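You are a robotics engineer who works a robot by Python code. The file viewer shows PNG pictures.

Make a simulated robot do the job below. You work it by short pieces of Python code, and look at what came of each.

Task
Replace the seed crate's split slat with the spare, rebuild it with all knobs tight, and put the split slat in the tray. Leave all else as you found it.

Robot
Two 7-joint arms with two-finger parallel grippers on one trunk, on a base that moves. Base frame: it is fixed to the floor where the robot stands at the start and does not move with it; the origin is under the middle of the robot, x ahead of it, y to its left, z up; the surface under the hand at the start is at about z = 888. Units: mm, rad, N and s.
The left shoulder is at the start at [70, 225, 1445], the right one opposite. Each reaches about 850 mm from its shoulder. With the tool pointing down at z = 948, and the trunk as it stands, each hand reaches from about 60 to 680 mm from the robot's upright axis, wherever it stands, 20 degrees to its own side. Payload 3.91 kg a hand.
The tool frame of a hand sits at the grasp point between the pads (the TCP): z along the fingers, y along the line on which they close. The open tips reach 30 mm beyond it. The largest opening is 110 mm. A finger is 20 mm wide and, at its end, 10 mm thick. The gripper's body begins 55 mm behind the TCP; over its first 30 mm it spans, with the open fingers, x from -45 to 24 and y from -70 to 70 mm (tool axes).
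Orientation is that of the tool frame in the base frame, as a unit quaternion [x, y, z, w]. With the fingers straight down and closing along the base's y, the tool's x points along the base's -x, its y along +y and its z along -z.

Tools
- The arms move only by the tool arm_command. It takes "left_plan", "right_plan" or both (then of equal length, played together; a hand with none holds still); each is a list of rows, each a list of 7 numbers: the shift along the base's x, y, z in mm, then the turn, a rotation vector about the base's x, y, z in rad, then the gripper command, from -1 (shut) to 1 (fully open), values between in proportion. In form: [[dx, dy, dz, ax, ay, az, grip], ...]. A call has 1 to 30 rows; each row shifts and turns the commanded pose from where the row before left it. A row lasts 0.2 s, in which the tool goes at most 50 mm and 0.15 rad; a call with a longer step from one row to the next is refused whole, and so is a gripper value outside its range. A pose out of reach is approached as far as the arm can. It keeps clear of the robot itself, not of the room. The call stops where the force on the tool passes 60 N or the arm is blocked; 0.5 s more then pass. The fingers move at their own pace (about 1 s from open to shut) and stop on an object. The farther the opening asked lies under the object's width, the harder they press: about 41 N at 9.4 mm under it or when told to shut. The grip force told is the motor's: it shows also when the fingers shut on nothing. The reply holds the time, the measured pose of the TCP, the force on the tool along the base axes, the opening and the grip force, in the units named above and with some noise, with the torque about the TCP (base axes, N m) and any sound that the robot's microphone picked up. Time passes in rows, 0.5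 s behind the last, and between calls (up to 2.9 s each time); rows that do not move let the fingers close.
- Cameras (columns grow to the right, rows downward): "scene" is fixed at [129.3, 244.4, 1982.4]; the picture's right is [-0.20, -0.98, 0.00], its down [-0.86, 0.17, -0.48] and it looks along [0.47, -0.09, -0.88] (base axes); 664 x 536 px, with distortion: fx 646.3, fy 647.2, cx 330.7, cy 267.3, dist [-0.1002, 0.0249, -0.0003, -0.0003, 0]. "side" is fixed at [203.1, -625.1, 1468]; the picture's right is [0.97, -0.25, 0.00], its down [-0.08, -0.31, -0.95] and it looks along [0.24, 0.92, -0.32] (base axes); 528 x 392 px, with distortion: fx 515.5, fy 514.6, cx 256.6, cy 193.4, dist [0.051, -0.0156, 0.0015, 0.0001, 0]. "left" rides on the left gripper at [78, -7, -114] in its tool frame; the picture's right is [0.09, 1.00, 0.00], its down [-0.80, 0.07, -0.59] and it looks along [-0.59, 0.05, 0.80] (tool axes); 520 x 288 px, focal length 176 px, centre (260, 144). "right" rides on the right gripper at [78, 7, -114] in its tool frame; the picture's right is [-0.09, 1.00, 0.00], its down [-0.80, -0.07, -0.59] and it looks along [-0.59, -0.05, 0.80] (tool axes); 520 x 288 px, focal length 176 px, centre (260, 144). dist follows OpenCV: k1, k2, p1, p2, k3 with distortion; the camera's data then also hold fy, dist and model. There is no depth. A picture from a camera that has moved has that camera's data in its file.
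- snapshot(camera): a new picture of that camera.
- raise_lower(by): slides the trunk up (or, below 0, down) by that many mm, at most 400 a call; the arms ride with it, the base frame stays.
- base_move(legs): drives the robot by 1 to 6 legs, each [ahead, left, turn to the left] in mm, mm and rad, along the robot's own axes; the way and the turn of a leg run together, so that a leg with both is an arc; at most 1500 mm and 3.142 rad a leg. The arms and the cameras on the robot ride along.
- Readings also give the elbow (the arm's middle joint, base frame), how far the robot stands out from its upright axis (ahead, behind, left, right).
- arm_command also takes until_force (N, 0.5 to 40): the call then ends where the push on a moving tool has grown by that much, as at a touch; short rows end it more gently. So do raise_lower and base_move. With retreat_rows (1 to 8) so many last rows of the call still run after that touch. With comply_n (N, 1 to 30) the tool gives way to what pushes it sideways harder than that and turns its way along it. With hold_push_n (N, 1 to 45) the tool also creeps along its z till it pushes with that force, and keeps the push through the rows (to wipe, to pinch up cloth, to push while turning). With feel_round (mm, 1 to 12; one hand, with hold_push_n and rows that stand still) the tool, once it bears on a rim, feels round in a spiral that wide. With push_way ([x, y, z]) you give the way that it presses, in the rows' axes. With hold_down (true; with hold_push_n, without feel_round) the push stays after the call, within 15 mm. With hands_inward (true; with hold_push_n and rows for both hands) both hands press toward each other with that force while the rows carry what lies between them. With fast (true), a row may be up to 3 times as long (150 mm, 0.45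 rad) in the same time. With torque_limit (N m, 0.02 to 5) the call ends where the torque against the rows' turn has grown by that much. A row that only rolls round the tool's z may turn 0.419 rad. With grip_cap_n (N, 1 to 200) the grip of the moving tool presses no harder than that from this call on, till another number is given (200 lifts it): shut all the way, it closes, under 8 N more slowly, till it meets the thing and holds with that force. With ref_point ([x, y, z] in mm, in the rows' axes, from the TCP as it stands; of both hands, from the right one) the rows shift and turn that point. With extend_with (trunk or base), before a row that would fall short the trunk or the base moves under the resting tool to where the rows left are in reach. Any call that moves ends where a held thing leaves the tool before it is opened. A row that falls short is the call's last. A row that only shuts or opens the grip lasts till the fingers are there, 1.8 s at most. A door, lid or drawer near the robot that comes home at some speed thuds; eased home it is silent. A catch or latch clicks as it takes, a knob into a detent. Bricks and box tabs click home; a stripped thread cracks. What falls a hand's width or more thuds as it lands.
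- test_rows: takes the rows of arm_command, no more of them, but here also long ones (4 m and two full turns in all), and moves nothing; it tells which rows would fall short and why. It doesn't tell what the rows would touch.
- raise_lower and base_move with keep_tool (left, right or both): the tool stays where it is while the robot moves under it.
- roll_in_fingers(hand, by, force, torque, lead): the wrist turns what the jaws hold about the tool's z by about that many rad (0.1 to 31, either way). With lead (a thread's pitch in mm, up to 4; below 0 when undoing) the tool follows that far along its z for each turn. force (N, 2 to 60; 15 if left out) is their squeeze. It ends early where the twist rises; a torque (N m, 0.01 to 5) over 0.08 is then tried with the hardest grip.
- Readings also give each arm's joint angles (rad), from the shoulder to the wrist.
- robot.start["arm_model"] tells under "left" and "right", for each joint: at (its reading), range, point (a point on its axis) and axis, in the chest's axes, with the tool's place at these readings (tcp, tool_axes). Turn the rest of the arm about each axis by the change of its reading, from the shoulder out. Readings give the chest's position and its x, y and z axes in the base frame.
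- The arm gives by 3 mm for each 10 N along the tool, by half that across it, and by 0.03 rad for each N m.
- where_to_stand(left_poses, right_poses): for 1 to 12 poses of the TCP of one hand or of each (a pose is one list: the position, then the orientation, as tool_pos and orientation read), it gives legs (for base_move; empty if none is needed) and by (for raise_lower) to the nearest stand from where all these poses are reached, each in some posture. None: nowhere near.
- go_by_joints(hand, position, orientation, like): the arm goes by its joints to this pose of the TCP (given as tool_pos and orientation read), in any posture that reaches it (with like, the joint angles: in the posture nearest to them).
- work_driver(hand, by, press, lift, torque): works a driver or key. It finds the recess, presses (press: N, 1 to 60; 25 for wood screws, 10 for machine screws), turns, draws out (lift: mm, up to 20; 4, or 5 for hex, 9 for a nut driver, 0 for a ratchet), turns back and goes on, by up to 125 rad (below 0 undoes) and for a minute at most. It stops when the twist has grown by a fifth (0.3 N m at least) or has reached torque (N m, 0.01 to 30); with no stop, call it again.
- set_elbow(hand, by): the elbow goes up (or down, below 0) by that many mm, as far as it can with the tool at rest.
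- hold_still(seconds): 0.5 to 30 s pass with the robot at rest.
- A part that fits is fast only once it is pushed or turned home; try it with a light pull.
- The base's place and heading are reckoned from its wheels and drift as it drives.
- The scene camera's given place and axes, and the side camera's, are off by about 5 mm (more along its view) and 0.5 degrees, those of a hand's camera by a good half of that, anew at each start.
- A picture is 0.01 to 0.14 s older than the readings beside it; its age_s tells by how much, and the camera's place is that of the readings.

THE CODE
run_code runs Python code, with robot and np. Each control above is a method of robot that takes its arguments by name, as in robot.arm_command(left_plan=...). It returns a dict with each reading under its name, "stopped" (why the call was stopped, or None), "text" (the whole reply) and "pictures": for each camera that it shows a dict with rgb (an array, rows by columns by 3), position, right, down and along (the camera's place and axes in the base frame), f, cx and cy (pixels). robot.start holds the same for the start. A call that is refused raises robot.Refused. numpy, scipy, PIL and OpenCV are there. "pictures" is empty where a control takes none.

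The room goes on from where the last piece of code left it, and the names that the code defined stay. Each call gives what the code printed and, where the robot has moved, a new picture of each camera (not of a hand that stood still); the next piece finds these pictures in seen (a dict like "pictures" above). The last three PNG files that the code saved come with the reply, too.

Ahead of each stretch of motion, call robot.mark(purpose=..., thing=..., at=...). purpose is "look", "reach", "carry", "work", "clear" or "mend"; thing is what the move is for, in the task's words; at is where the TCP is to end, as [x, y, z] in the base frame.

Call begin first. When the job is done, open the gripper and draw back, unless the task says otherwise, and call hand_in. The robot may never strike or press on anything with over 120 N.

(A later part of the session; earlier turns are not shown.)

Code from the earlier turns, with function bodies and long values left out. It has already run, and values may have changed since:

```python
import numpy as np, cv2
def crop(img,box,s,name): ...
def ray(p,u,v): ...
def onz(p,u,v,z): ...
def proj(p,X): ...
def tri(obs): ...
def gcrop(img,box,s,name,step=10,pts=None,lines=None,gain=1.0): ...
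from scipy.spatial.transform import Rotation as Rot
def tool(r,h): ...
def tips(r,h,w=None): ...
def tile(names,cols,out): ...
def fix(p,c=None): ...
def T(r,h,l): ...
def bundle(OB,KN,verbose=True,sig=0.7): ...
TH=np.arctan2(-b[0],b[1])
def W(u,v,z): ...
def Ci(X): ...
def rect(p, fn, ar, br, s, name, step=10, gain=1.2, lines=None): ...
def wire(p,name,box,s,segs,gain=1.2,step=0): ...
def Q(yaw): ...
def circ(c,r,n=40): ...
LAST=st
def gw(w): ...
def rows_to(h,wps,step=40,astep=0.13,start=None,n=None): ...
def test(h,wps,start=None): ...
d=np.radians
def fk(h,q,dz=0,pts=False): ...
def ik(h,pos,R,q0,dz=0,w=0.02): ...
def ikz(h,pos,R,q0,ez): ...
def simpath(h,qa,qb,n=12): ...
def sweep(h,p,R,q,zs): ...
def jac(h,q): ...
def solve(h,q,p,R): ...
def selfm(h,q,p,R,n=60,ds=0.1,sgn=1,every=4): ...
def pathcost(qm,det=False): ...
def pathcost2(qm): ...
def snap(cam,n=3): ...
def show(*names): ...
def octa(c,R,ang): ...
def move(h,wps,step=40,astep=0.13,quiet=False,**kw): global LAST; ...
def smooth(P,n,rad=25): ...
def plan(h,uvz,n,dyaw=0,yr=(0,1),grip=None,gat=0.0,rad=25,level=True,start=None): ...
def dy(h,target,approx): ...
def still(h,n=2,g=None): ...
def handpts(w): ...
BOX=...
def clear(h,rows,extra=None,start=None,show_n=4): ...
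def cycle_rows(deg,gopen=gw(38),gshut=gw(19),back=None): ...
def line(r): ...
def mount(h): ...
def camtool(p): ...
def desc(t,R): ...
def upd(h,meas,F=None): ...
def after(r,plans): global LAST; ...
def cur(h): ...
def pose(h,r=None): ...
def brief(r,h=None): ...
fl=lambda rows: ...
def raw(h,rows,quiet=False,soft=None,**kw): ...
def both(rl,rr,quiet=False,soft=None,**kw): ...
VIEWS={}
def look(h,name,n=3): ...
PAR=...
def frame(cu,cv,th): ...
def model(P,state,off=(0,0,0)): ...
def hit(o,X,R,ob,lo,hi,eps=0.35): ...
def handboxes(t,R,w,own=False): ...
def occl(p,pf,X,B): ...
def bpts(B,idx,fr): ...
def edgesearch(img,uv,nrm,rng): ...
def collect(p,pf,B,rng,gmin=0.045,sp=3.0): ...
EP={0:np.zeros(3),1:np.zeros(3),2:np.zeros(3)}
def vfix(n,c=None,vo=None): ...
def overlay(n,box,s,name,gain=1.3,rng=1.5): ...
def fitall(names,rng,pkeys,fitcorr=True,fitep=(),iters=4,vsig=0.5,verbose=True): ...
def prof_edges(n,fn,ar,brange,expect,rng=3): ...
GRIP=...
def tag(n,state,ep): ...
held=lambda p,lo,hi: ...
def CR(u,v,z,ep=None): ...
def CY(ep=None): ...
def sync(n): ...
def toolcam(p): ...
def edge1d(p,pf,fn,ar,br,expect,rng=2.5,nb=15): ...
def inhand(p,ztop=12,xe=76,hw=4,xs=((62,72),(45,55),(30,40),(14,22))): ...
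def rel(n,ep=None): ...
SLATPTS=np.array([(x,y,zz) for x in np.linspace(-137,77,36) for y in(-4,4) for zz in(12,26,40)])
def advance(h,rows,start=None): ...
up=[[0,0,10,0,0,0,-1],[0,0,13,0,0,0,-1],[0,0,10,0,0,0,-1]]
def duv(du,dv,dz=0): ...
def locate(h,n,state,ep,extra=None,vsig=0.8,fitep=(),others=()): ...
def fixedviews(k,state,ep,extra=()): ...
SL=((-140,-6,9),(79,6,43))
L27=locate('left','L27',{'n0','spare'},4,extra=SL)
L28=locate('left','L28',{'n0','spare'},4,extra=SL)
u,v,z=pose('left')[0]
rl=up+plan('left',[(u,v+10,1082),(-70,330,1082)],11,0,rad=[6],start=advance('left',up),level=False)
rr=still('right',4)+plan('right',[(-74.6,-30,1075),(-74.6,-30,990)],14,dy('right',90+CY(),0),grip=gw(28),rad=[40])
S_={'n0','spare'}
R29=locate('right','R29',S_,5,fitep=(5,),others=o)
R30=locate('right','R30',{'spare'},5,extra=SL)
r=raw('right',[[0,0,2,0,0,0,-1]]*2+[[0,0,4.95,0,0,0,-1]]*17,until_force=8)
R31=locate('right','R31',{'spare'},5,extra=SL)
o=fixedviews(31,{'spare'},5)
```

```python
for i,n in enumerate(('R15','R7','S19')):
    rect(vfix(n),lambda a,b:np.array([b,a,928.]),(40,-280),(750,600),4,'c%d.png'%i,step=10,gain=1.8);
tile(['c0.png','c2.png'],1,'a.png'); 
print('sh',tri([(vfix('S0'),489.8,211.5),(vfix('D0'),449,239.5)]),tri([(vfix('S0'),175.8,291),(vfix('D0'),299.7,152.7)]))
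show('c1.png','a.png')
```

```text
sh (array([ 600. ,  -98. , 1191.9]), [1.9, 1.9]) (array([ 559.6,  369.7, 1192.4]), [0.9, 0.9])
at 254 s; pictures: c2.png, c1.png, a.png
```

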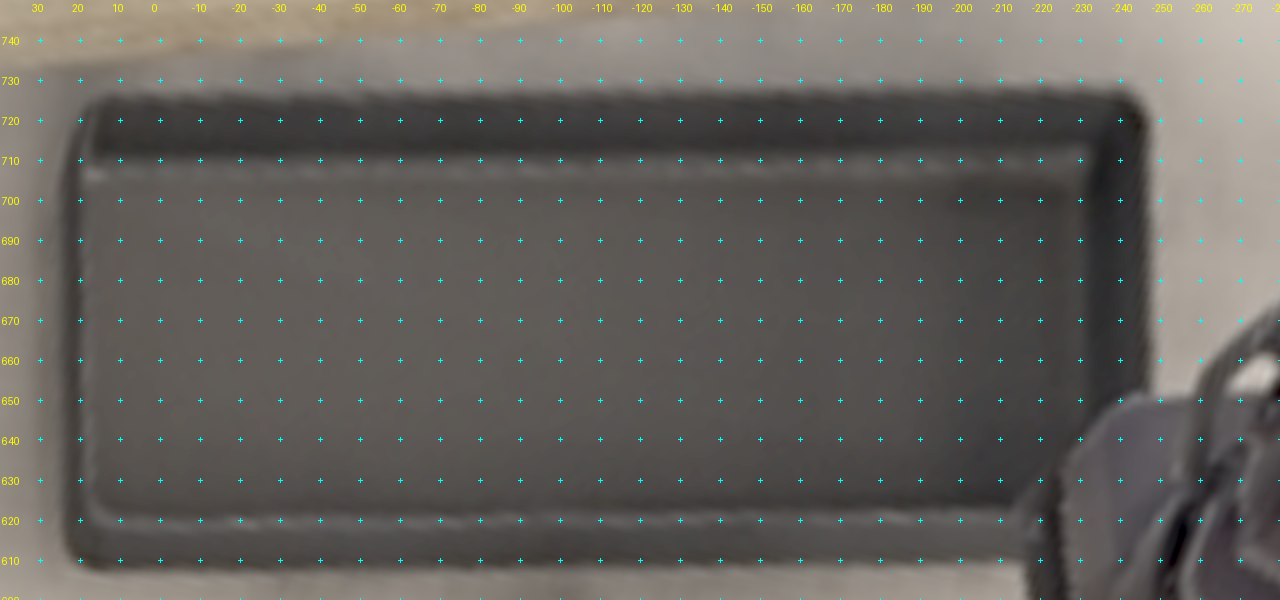

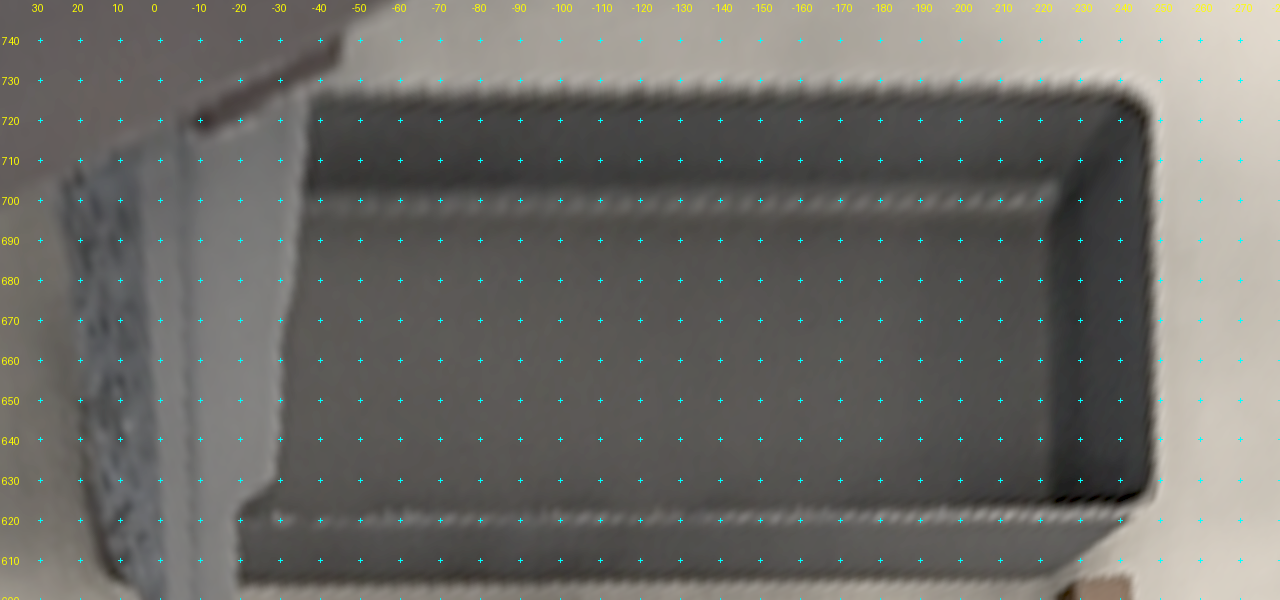

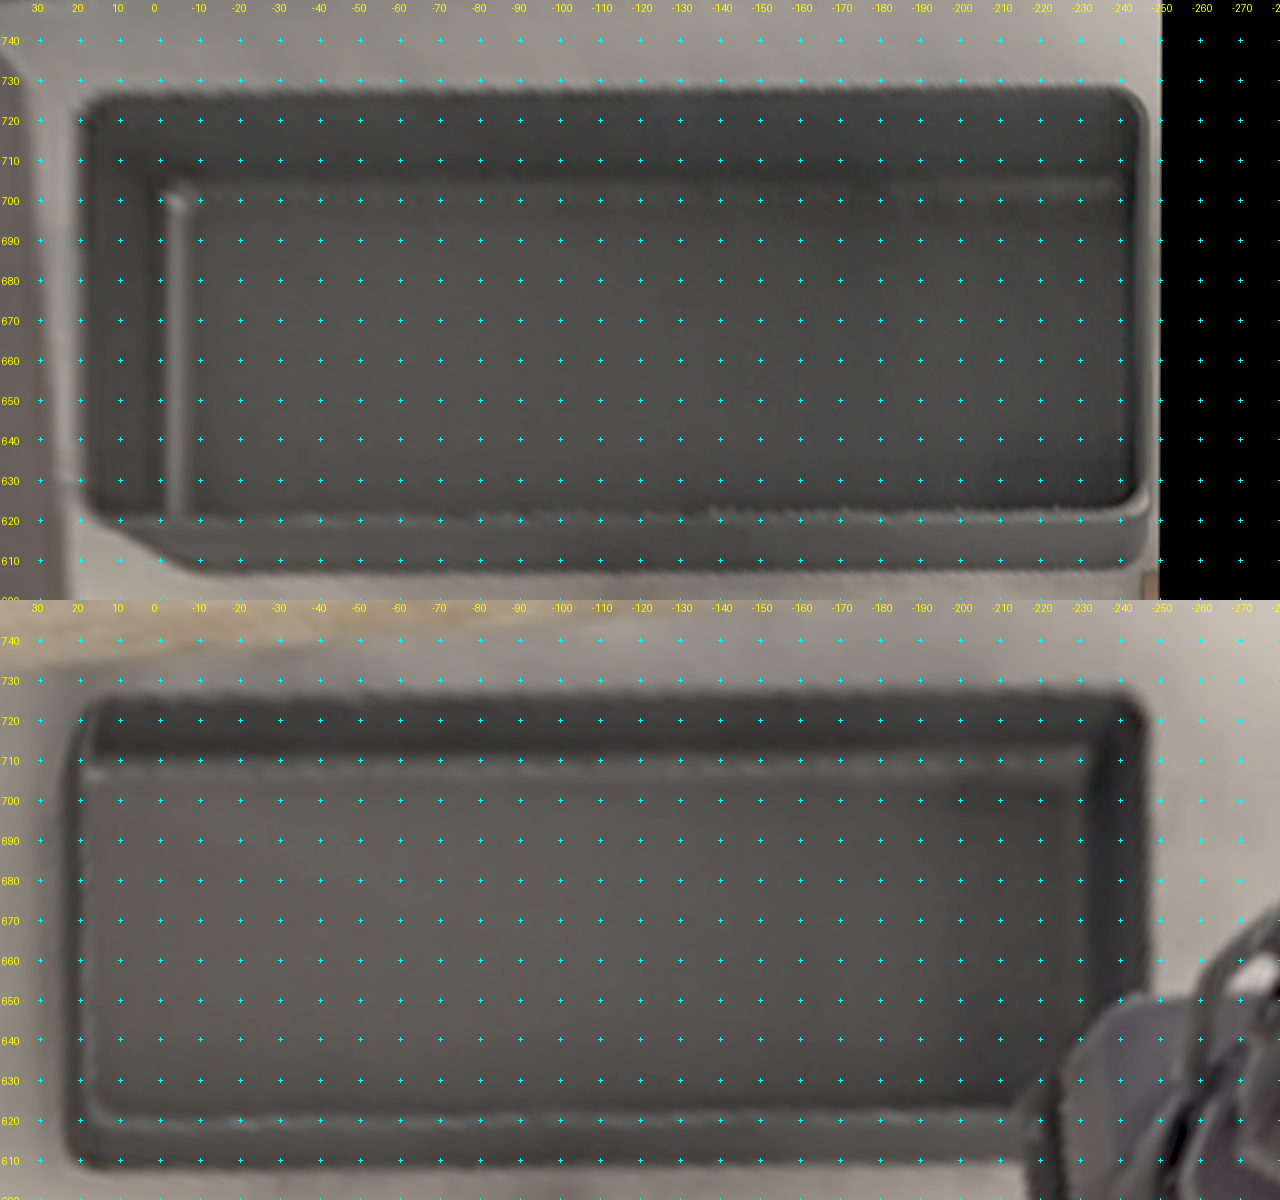

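```python
def plan2(h,pts,n,Rt,yr=(0,1),grip=None,gat=0,rad=25,start=None):
    p,R,g_=cur(h) if start is None else start
    X=smooth([p]+[np.array(q,float) for q in pts],n,rad); dX=np.diff(np.vstack([p,X]),axis=0)
    i0,i1=int(round(yr[0]*n)),int(round(yr[1]*n)); rv=(Rt*R.inv()).as_rotvec()/(i1-i0)
    return fl([[*dX[i],*(rv if i0<=i<i1 else np.zeros(3)),(g_ if (grip is None or i<gat*n) else grip)] for i in range(n)])
Rtray=Rot.from_rotvec([0,d(-28),0])*Q(d(90.5))
BOX['trayN']=((168,180),(-386,-120),(898,928))
p=cur('right')[0]; st_up=advance('right',up)
rr=up+plan2('right',[p+[3,-6,40],(560,-152,1082),(652,-152,1000),(662,-152,950)],17,Rtray,yr=(1/17,12/17),rad=[6,60,30],start=st_up)
clear('right',rr[3:],extra=SLATPTS,start=st_up,show_n=6)
print(robot.test_rows(right_plan=rr+[[0,0,-14,0,0,0,-1]])['text'])
q=np.array(LAST['right_joint angles']); s_=cur('right')
for i,row in enumerate(rr):
    s_=advance('right',[row],s_); q=solve('right',q,s_[0],s_[1])
    if i%3==1 or i==len(rr)-1: print(i,s_[0].round(0),q.round(2),fk('right',q,0,True)[3:6])
```

```text
right clearance [('trayN', (6.6, 16)), ('shelf', (8.2, 10)), ('knobNR', (16.4, 0)), ('knobNL', (19.5, 0)), ('knobFR', (19.9, 8)), ('postNL', (39.8, 0))]
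every row is in reach
1 [ 369.   88. 1065.] [ 1.47 -0.07 -1.85  1.51 -1.3  -0.08  1.49] [array([ 366., -185., 1409.]), array([ 376.,   89., 1329.]), array([ 370.,   89., 1255.])]
4 [ 389.   61. 1082.] [ 1.52  0.02 -1.84  1.59 -1.3  -0.1   1.49] [array([ 370., -214., 1423.]), array([ 386.,   61., 1346.]), array([ 382.,   61., 1272.])]
7 [ 440.   -3. 1082.] [ 1.56  0.22 -1.89  1.69 -1.23 -0.22  1.4 ] [array([ 367., -272., 1435.]), array([ 411.,   -5., 1344.]), array([ 407.,   -3., 1269.])]
10 [ 503.  -81. 1082.] [ 1.6   0.44 -1.97  1.72 -1.09 -0.32  1.21] [array([ 350., -336., 1445.]), array([ 445.,  -89., 1337.]), array([ 445.,  -81., 1263.])]
13 [ 575. -146. 1065.] [ 1.58  0.56 -2.04  1.58 -0.86 -0.37  0.96] [array([ 335., -369., 1437.]), array([ 484., -162., 1309.]), array([ 494., -147., 1236.])]
16 [ 642. -152. 1007.] [ 1.44  0.4  -2.08  1.19 -0.67 -0.28  0.81] [array([ 350., -325., 1397.]), array([ 533., -166., 1245.]), array([ 553., -152., 1174.])]
19 [ 662. -152.  950.] [ 1.3   0.26 -2.11  0.89 -0.57 -0.19  0.74] [array([ 351., -286., 1355.]), array([ 547., -163., 1187.]), array([ 573., -152., 1118.])]
at 254 s; pictures: scene, side
```

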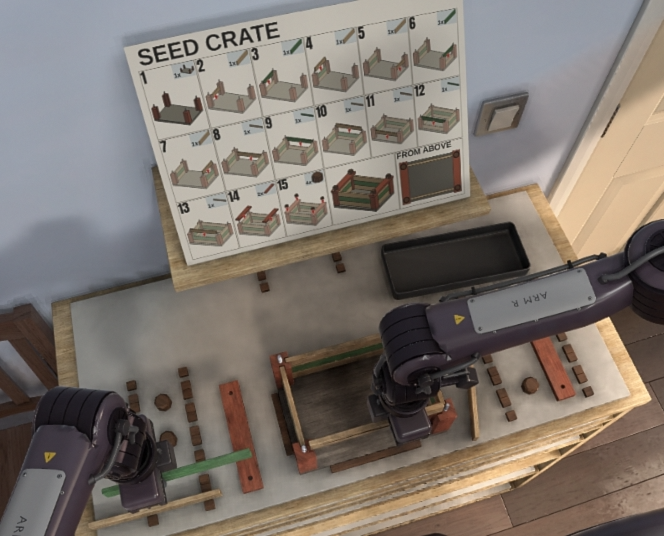

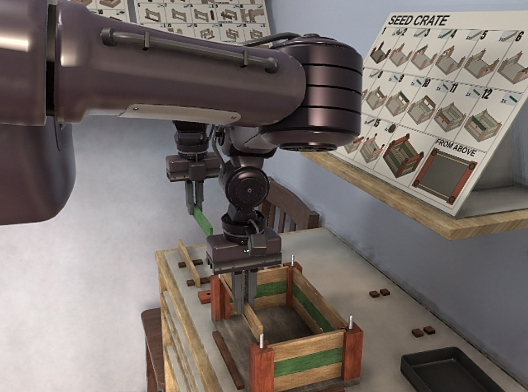

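```python
del BOX['trayN']
rr=up+plan2('right',[p+[3,-6,38],(535,-185,1076),(645,-160,1000),(665,-152,950)],17,Rtray,yr=(1/17,12/17),rad=[6,60,30],start=st_up)
clear('right',rr[3:],extra=SLATPTS,start=st_up,show_n=6)
t=robot.test_rows(right_plan=rr+[[0,0,-14,0,0,0,-1]])['text']; print(t)
assert 'every row' in t
r=raw('right',rr)
if not r['stopped']: r=raw('right',[[0,0,-2,0,0,0,-1]]*10,until_force=2.5)
print(r['right_tool_pos'])
```

```text
right clearance [('knobNR', (15.3, 0)), ('knobNL', (19.3, 0)), ('knobFR', (21.2, 8)), ('shelf', (28.7, 14)), ('wallR', (38.6, 8)), ('postFR', (38.6, 8))]
every row is in reach
t=258.1 stopped=None
 right est=[ 200.3 -293.7  950.6] read uvz=[ 199.9 -293.4  950.9] yaw=85.52 lean(u,v)=26.88,-2.11 F=[-0.6, 1.0, -0.1] T=[-0.01, 0.01, -0.02] w=6.7 gf=42 j=[1.31, 0.27, -2.14, 0.92, -0.55, -0.19, 0.77]
t=259.9 stopped=stopped in row 6 (right hand): the force on the tool changed by as much as was asked; the commanded pose now lies on the row's line, as far along as the tool got
 right est=[ 200.4 -294.3  941.1] read uvz=[ 200.4 -295.2  941.1] yaw=85.47 lean(u,v)=26.89,-1.95 F=[-0.1, 0.5, -0.1] T=[0.0, 0.02, 0.0] w=6.7 gf=40 j=[1.29, 0.25, -2.14, 0.87, -0.53, -0.18, 0.76]
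[664.4, -152.8, 941.1]
at 260 s; pictures: scene, right, side
```

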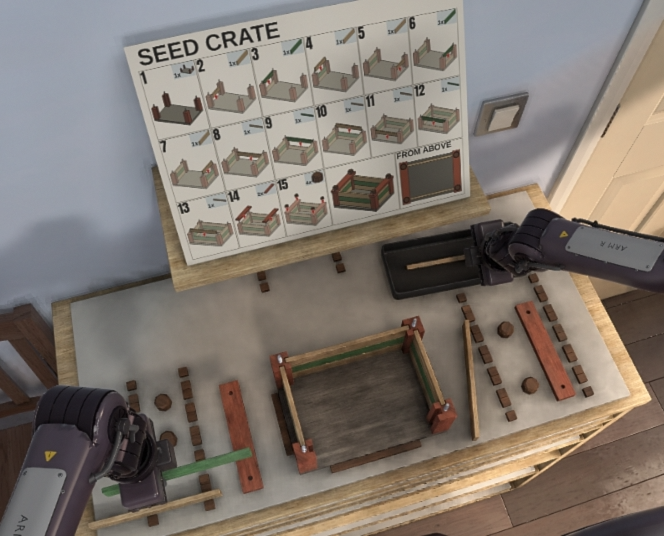

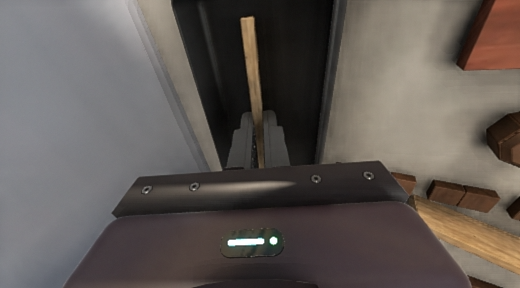

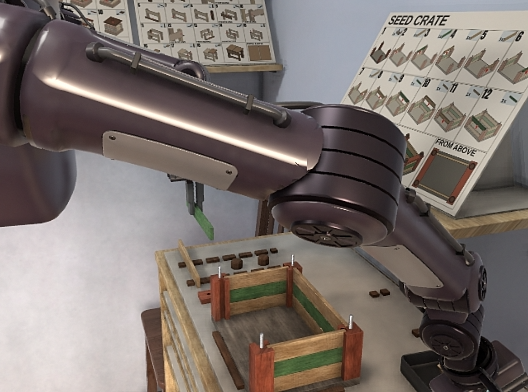

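```python
_model=model
PAR.update(pu=-17,pv=-198.3,pth=-17,pl=107,pz=926.5,pt=3.8)
def model(P,state,off=(0,0,0)):
    B=_model(P,state-{'spare'},off)
    if 'spare' in state:
        R,o=frame(P['pu'],P['pv'],d(P['pth'])); B.append(('spare',R,o,np.array([-P['pl'],-P['pt'],P['pz']-28]),np.array([P['pl'],P['pt'],P['pz']]),True))
    return B
o=fixedviews(32,{'spare'},6)
ns=['R0','R1','R2','R6','R7','R11','R12','R13','R14','R15','S6','S10','S19','S24','S32']
for rg in(3,2,1.5): fitall(ns,rg,['pu','pv','pth','pl','pz','pt'],fitcorr=False,iters=2,verbose=False)
print({k:round(PAR[k],2) for k in('pu','pv','pth','pl','pz','pt')})
for rg in(2.5,1.5): fitall(o,rg,[],fitcorr=False,fitep=(6,),iters=2,verbose=False)
print(EP)
overlay('R14',(0,0,200,170),5,'c0.png'); overlay('R2',(140,20,340,190),5,'c1.png'); tile(['c0.png','c1.png'],2,'a.png'); overlay('S32',(400,300,520,450),7,'b.png'); show('a.png','b.png')
```

```text
{'pu': np.float64(-15.99), 'pv': np.float64(-198.55), 'pth': np.float64(-16.76), 'pl': np.float64(106.26), 'pz': np.float64(925.83), 'pt': np.float64(3.8)}
{0: array([0., 0., 0.]), 1: array([-0.62194519, -0.14406566, -0.2388906 ]), 2: array([-0.88028171,  0.31462191,  0.07931671]), 3: array([-0.64745494,  0.22262952,  0.3060505 ]), 4: array([-1.02279685, -0.1747365 ,  0.02585584]), 5: array([-1.07156518, -0.11537751, -0.06233612]), 6: array([-1.0140918 , -0.21743321,  0.02925855])}
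at 260 s; pictures: c1.png, a.png, b.png
```

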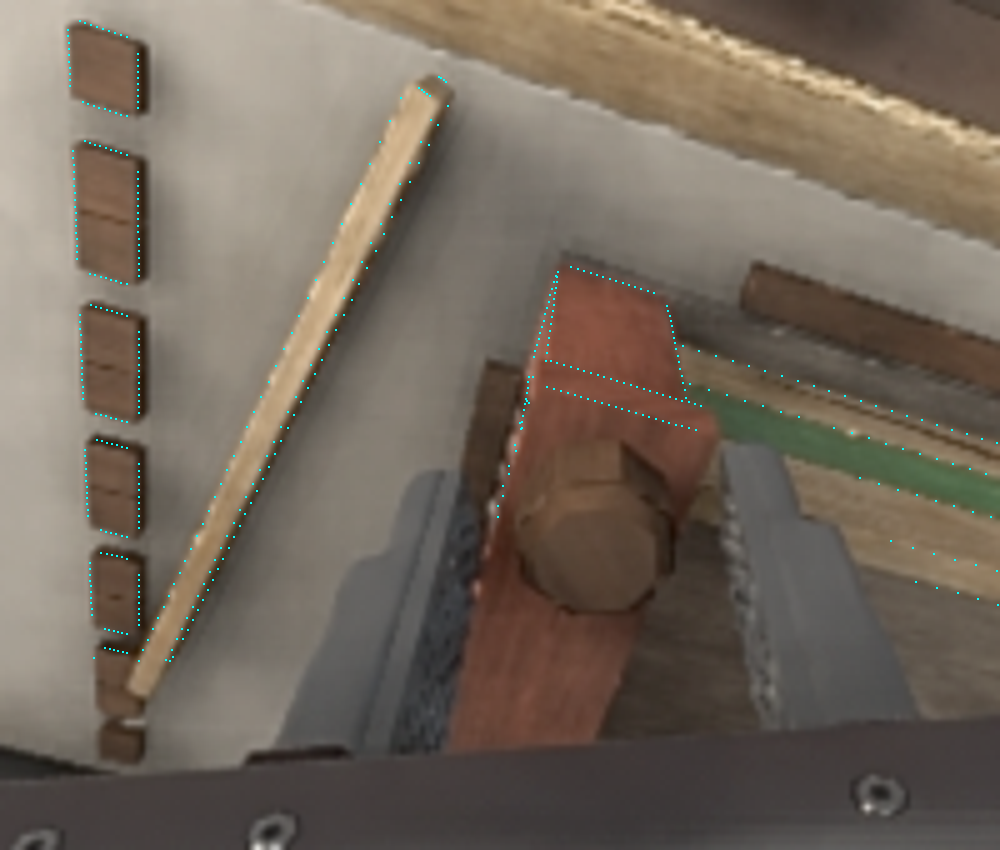

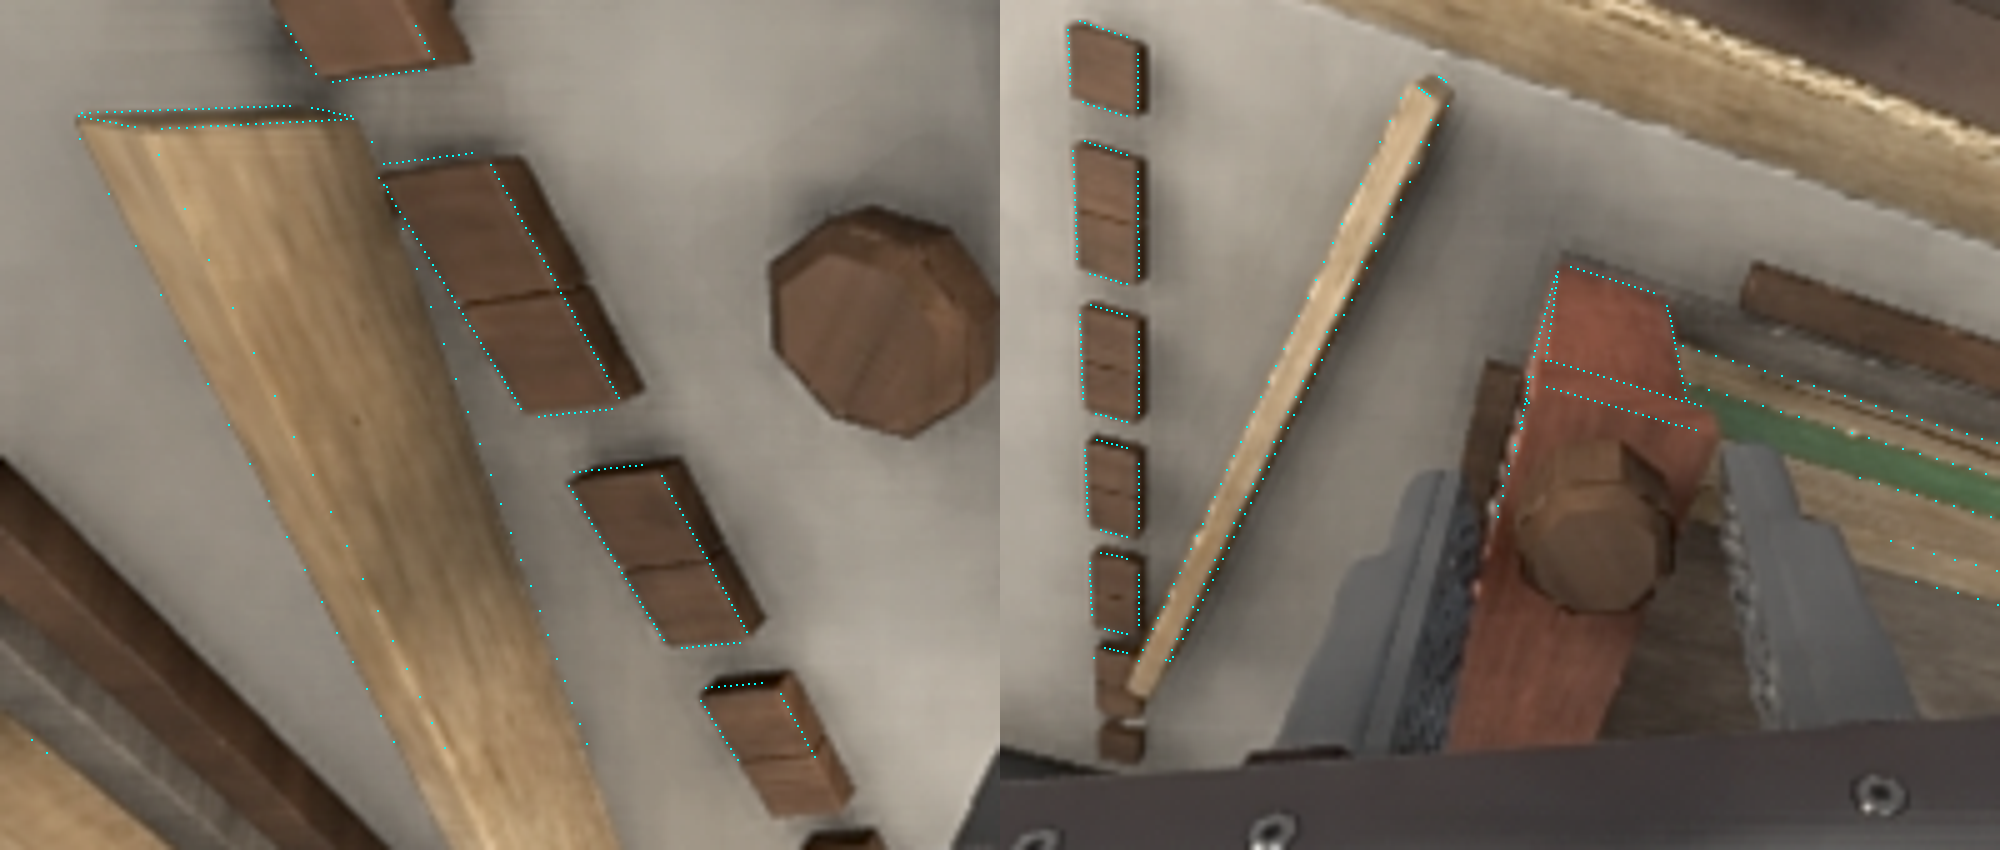

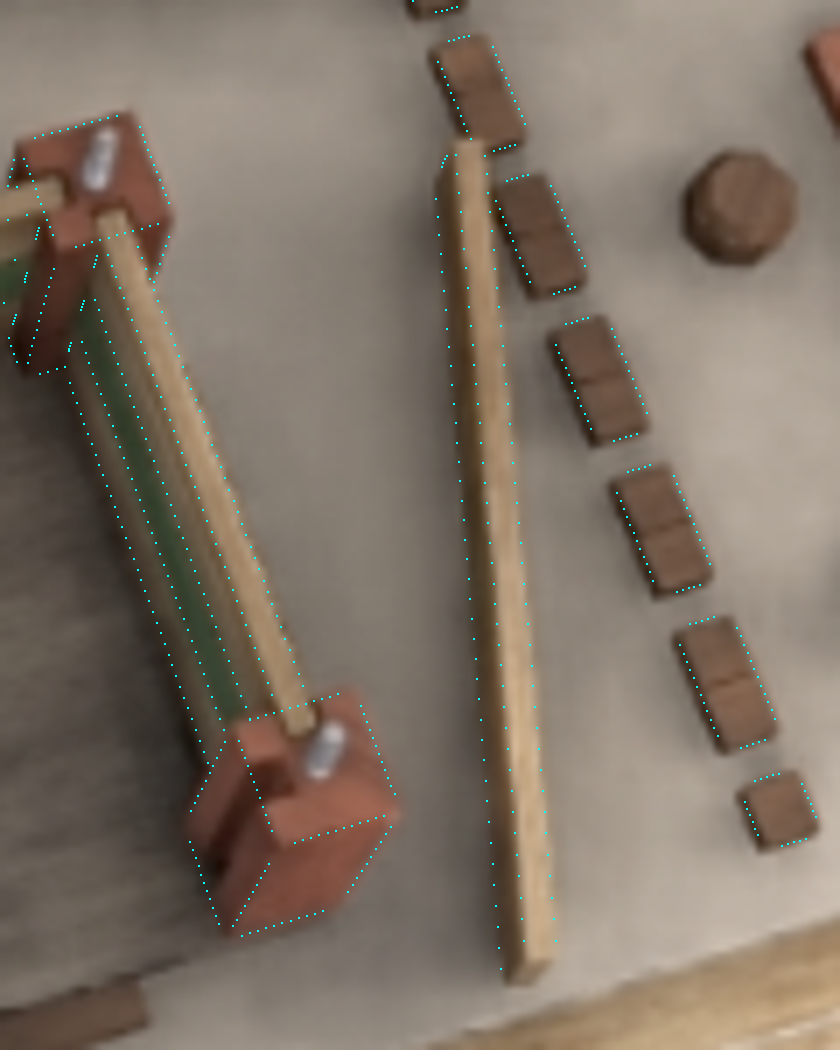

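```python
robot.mark(purpose='clear',thing='split slat',at=[644,-152,981])
zt=cur('right')[1].as_matrix()[:,2]
rel_rows=[[0,0,0,0,0,0,gw(17)]]+[[*(-zt*k),0,0,0,gw(17)] for k in(5,8,12,14)]
s1=advance('right',rel_rows)
gp=np.array([PAR['pu'],PAR['pv']])+30*np.array([np.cos(d(PAR['pth'])),np.sin(d(PAR['pth']))]); Rsp=Q(TH+d(180+PAR['pth']))
rr=plan2('right',[(610,-150,1015),W(*gp,1020),W(*gp,972)],14,Rsp,yr=(1/14,13/14),grip=gw(24),gat=0.2,rad=[30,40],start=s1)
clear('right',rr,start=s1,show_n=6); t=robot.test_rows(right_plan=fl(rel_rows+rr))['text']; print(t)
assert 'every row' in t
r=raw('right',rel_rows)
R33=snap('right',2); gcrop(R33['rgb'],(150,0,370,170),5,'a.png',gain=1.6,step=0)
```

```text
right clearance [('spare2', (16.0, 13)), ('wallR', (30.1, 13)), ('shelf', (30.7, 2)), ('spare1', (31.0, 13)), ('knobFR', (33.6, 13)), ('postFR', (33.9, 13))]
every row is in reach
t=261.6 stopped=None
 right est=[ 181.5 -292.7  976.1] read uvz=[ 180.3 -292.   976.7] yaw=85.67 lean(u,v)=26.82,-1.98 F=[-0.7, 0.2, -0.1] T=[-0.04, -0.03, -0.01] w=16.8 gf=0 j=[1.38, 0.36, -2.12, 1.12, -0.6, -0.27, 0.8]
at 262 s; pictures: scene, right, side, a.png
```

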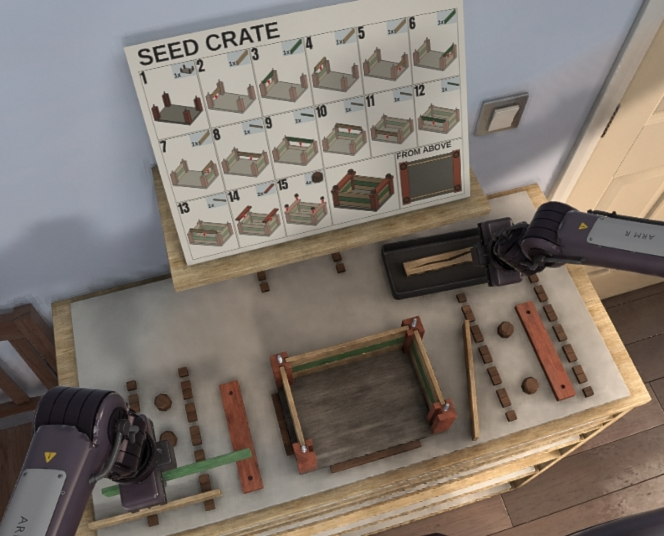

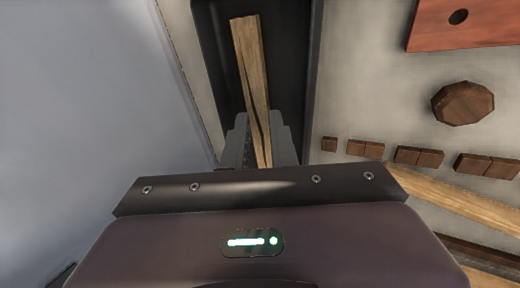

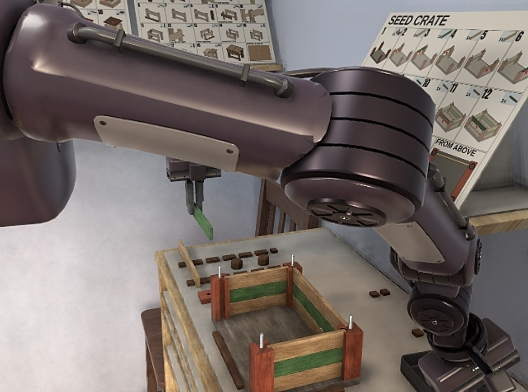

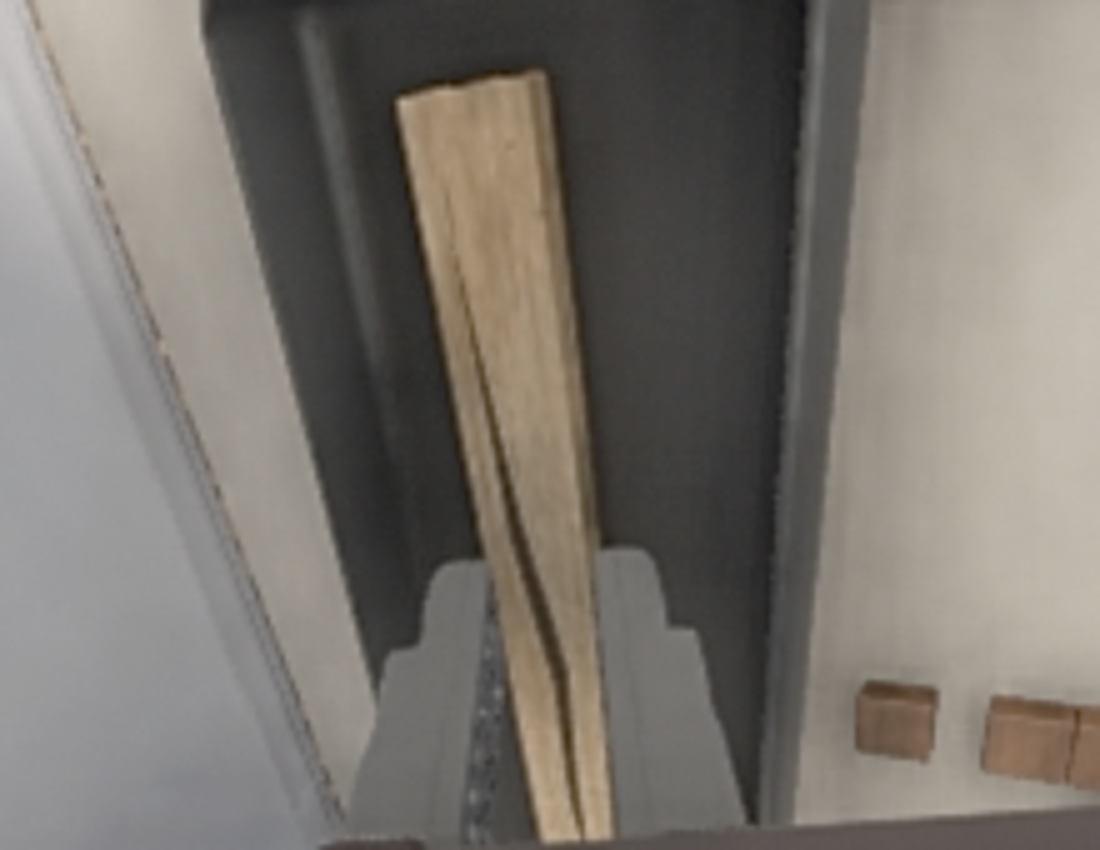

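```python
robot.mark(purpose='reach',thing='spare slat',at=W(*gp,938).tolist())
rr=plan2('right',[(610,-150,1015),W(*gp,1020),W(*gp,965)],14,Rsp,yr=(1/14,13/14),grip=gw(24),gat=0.2,rad=[30,40])
r=raw('right',rr+still('right',1,gw(24)))
R34=locate('right','R34',{'spare'},6)
overlay('R34',(0,0,520,170),3,'a.png')
zt_=pose('right')[0][2]-925.8
inhand(R34,ztop=zt_); print(gp,pose('right'))
```

```text
t=264.9 stopped=None
 right est=[  12.7 -207.2  966.2] read uvz=[  12.6 -207.2  967.4] yaw=163.12 lean(u,v)=-0.02,-0.11 F=[0.1, 0.8, 0.7] T=[-0.01, -0.01, -0.03] w=23.6 gf=0 j=[1.48, 0.25, -2.2, 1.41, -0.91, 0.0, -0.17]
{}
R34 505 med 0.28 [0.1 0.4 0.8] [-0.    0.    0.01]
{}
R34 tcp in crate [  12.49 -206.76  966.94] yaw 162.96 lean -0.17 -0.12
in hand: centre line [0.38 0.65 0.4  1.05] widths [8.25 8.3  7.7  8.  ] y0=1.09 slope=-0.64 deg end x 76.1
[  12.73640885 -207.20361602] (array([  12.88686083, -206.53478151,  966.94168457]), np.float64(163.1241958413073))
at 265 s; pictures: scene, right, side, a.png
```

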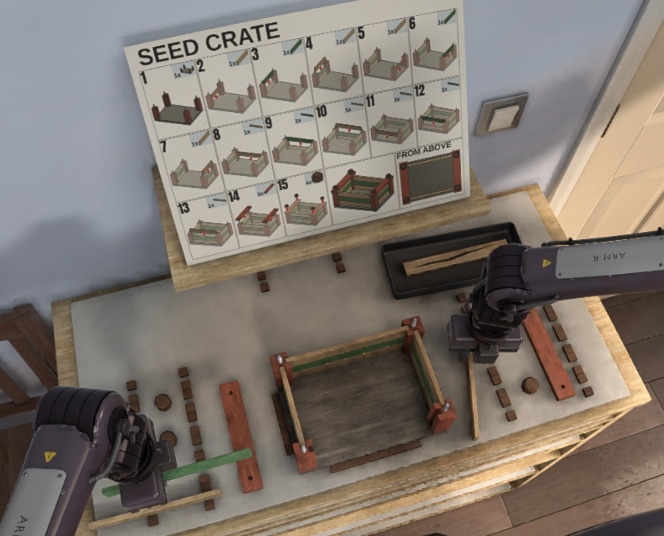

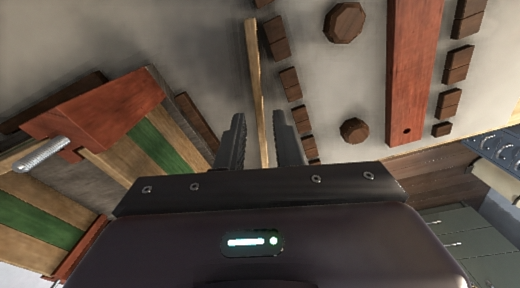

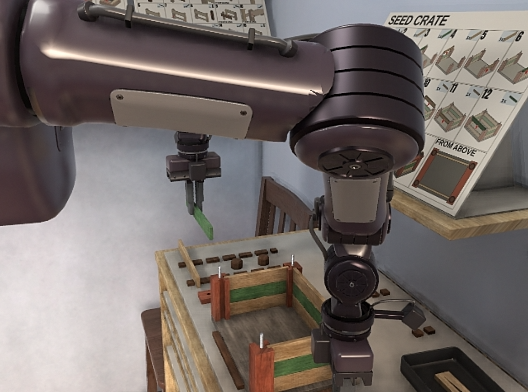

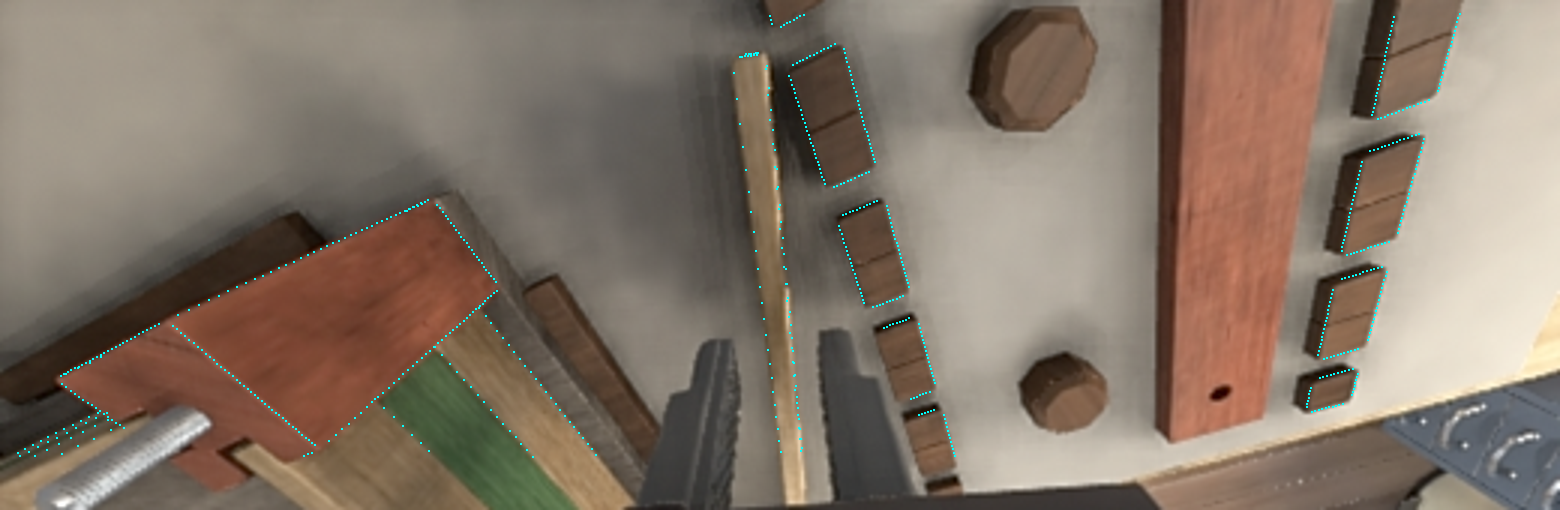

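```python
r=raw('right',plan('right',[(*gp,938)],6,0,level=False)+still('right',1),until_force=5)
assert not r['stopped']
r=raw('right',still('right',3,-1))
R35=locate('right','R35',set(),6,extra=SL); k,xe=inhand(R35)
robot.mark(purpose='carry',thing='spare slat',at=W(*CR(-74.9,-30,953)).tolist())
BOX.pop('spare1'); BOX.pop('spare2'); BOX.pop('wallN')
u,v,z=pose('right')[0]
rr=plan('right',[(u,v,1082),CR(-74.9,-30.3,1082),CR(-74.9,-30.3,1068)],18,dy('right',90+CY(),-73),yr=(6/18,16/18),rad=[35,12])
clear('right',rr,extra=SLATPTS,show_n=6); print(robot.test_rows(right_plan=rr)['text'])
```

```text
t=266.5 stopped=None
 right est=[  12.7 -207.4  938. ] read uvz=[  12.8 -208.9  938. ] yaw=163.01 lean(u,v)=-0.02,-0.11 F=[0.1, 0.3, 1.0] T=[0.02, 0.0, 0.02] w=23.6 gf=0 j=[1.41, 0.22, -2.22, 1.32, -0.87, -0.0, -0.2]
t=267.7 stopped=None
 right est=[  12.7 -207.6  938. ] read uvz=[  12.7 -208.9  938.3] yaw=162.90 lean(u,v)=-0.05,0.36 F=[-0.3, -0.2, 0.1] T=[0.0, 0.0, 0.0] w=6.9 gf=41 j=[1.41, 0.23, -2.22, 1.33, -0.86, -0.0, -0.2]
{}
R35 327 med 0.41 [ 0.4 -0.4  0. ] [ 0.   -0.03  0.01]
{}
R35 tcp in crate [  12.56 -208.25  938.05] yaw 162.85 lean -0.02 0.35
in hand: centre line [0.57 0.55 0.3  0.6 ] widths [8.35 8.5  7.8  8.2 ] y0=0.47 slope=0.06 deg end x 76.1
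right clearance [('knobNR', (7.7, 17)), ('knobNL', (7.9, 17)), ('wallR', (9.1, 0)), ('postFR', (18.7, 0)), ('shelf', (27.4, 6)), ('postNR', (30.0, 17))]
every row is in reach
at 268 s; pictures: scene, right, side
```

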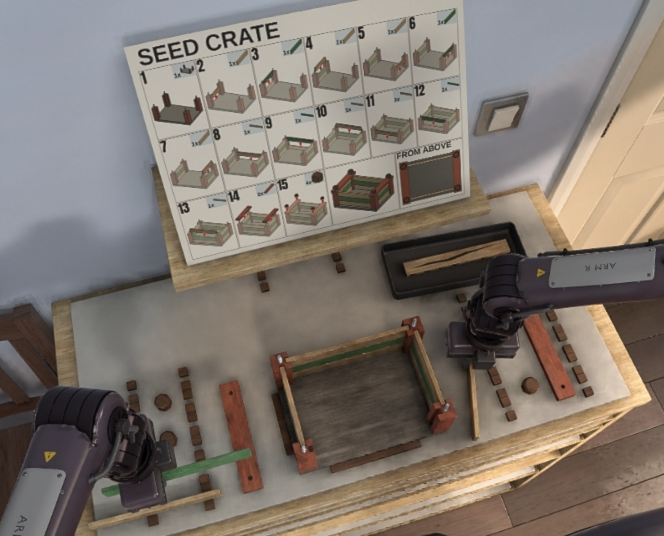

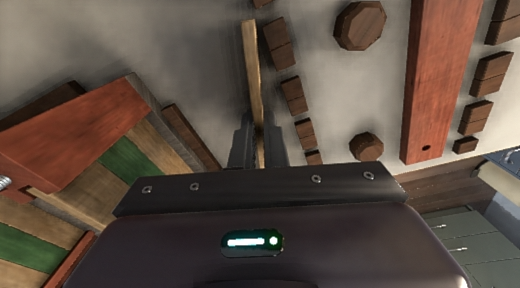

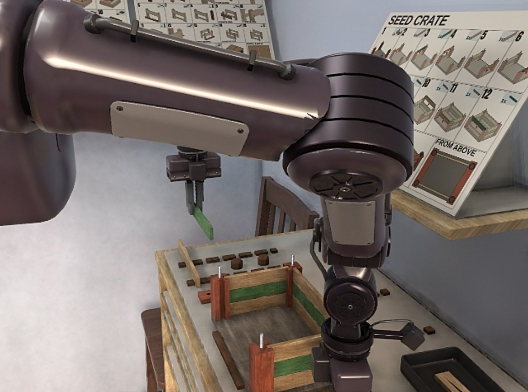

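```python
rr=plan('right',[(u,v,1082),CR(-74.4,-30.2,1082),CR(-74.4,-30.2,1066)],18,dy('right',90+CY(),-73),yr=(6/18,16/18),rad=[35,12])+[[0,0,-8,0,0,0,-1],[0,0,-8,0,0,0,-1],[0,0,-5,0,0,0,-1],[0,0,-3,0,0,0,-1]]+still('right',1)
r=raw('right',rr)
def slatbox(h):
    p,R,_=cur(h); return (R.as_matrix(),p,np.array([-141.,-7,8]),np.array([80.,7,44]))
o=fixedviews(36,set(),6,extra=[slatbox('right')])
R36=locate('right','R36',set(),6,extra=SL); inhand(R36)
gcrop(R36['rgb'],(210,0,290,50),10,'c1.png',gain=1.5); gcrop(VIEWS['S36']['rgb'],(285,420,365,470),10,'c2.png',gain=1.5); gcrop(VIEWS['D36']['rgb'],(200,255,280,355),8,'c3.png',gain=1.3)
tile(['c1.png','c2.png'],2,'a.png'); show('c3.png')
```

```text
t=272.4 stopped=None
 right est=[ -74.2  -29.8 1041.4] read uvz=[ -74.3  -29.6 1040.9] yaw=90.45 lean(u,v)=-0.17,-0.16 F=[-0.2, -0.1, 0.2] T=[0.0, 0.0, 0.01] w=6.9 gf=42 j=[1.49, -0.09, -1.96, 1.51, -1.18, -0.06, 1.52]
{}
R36 499 med 0.39 [ 0.   0.2 -0.5] [0.03 0.03 0.01]
{}
R36 tcp in crate [ -74.59  -29.23 1041.15] yaw 90.40 lean -0.08 0.06
in hand: centre line [0.55 0.75 0.3  0.77] widths [8.2  8.1  7.2  7.65] y0=0.66 slope=-0.09 deg end x 76.5
at 272 s; pictures: scene, right, side, c2.png, a.png, c3.png
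```

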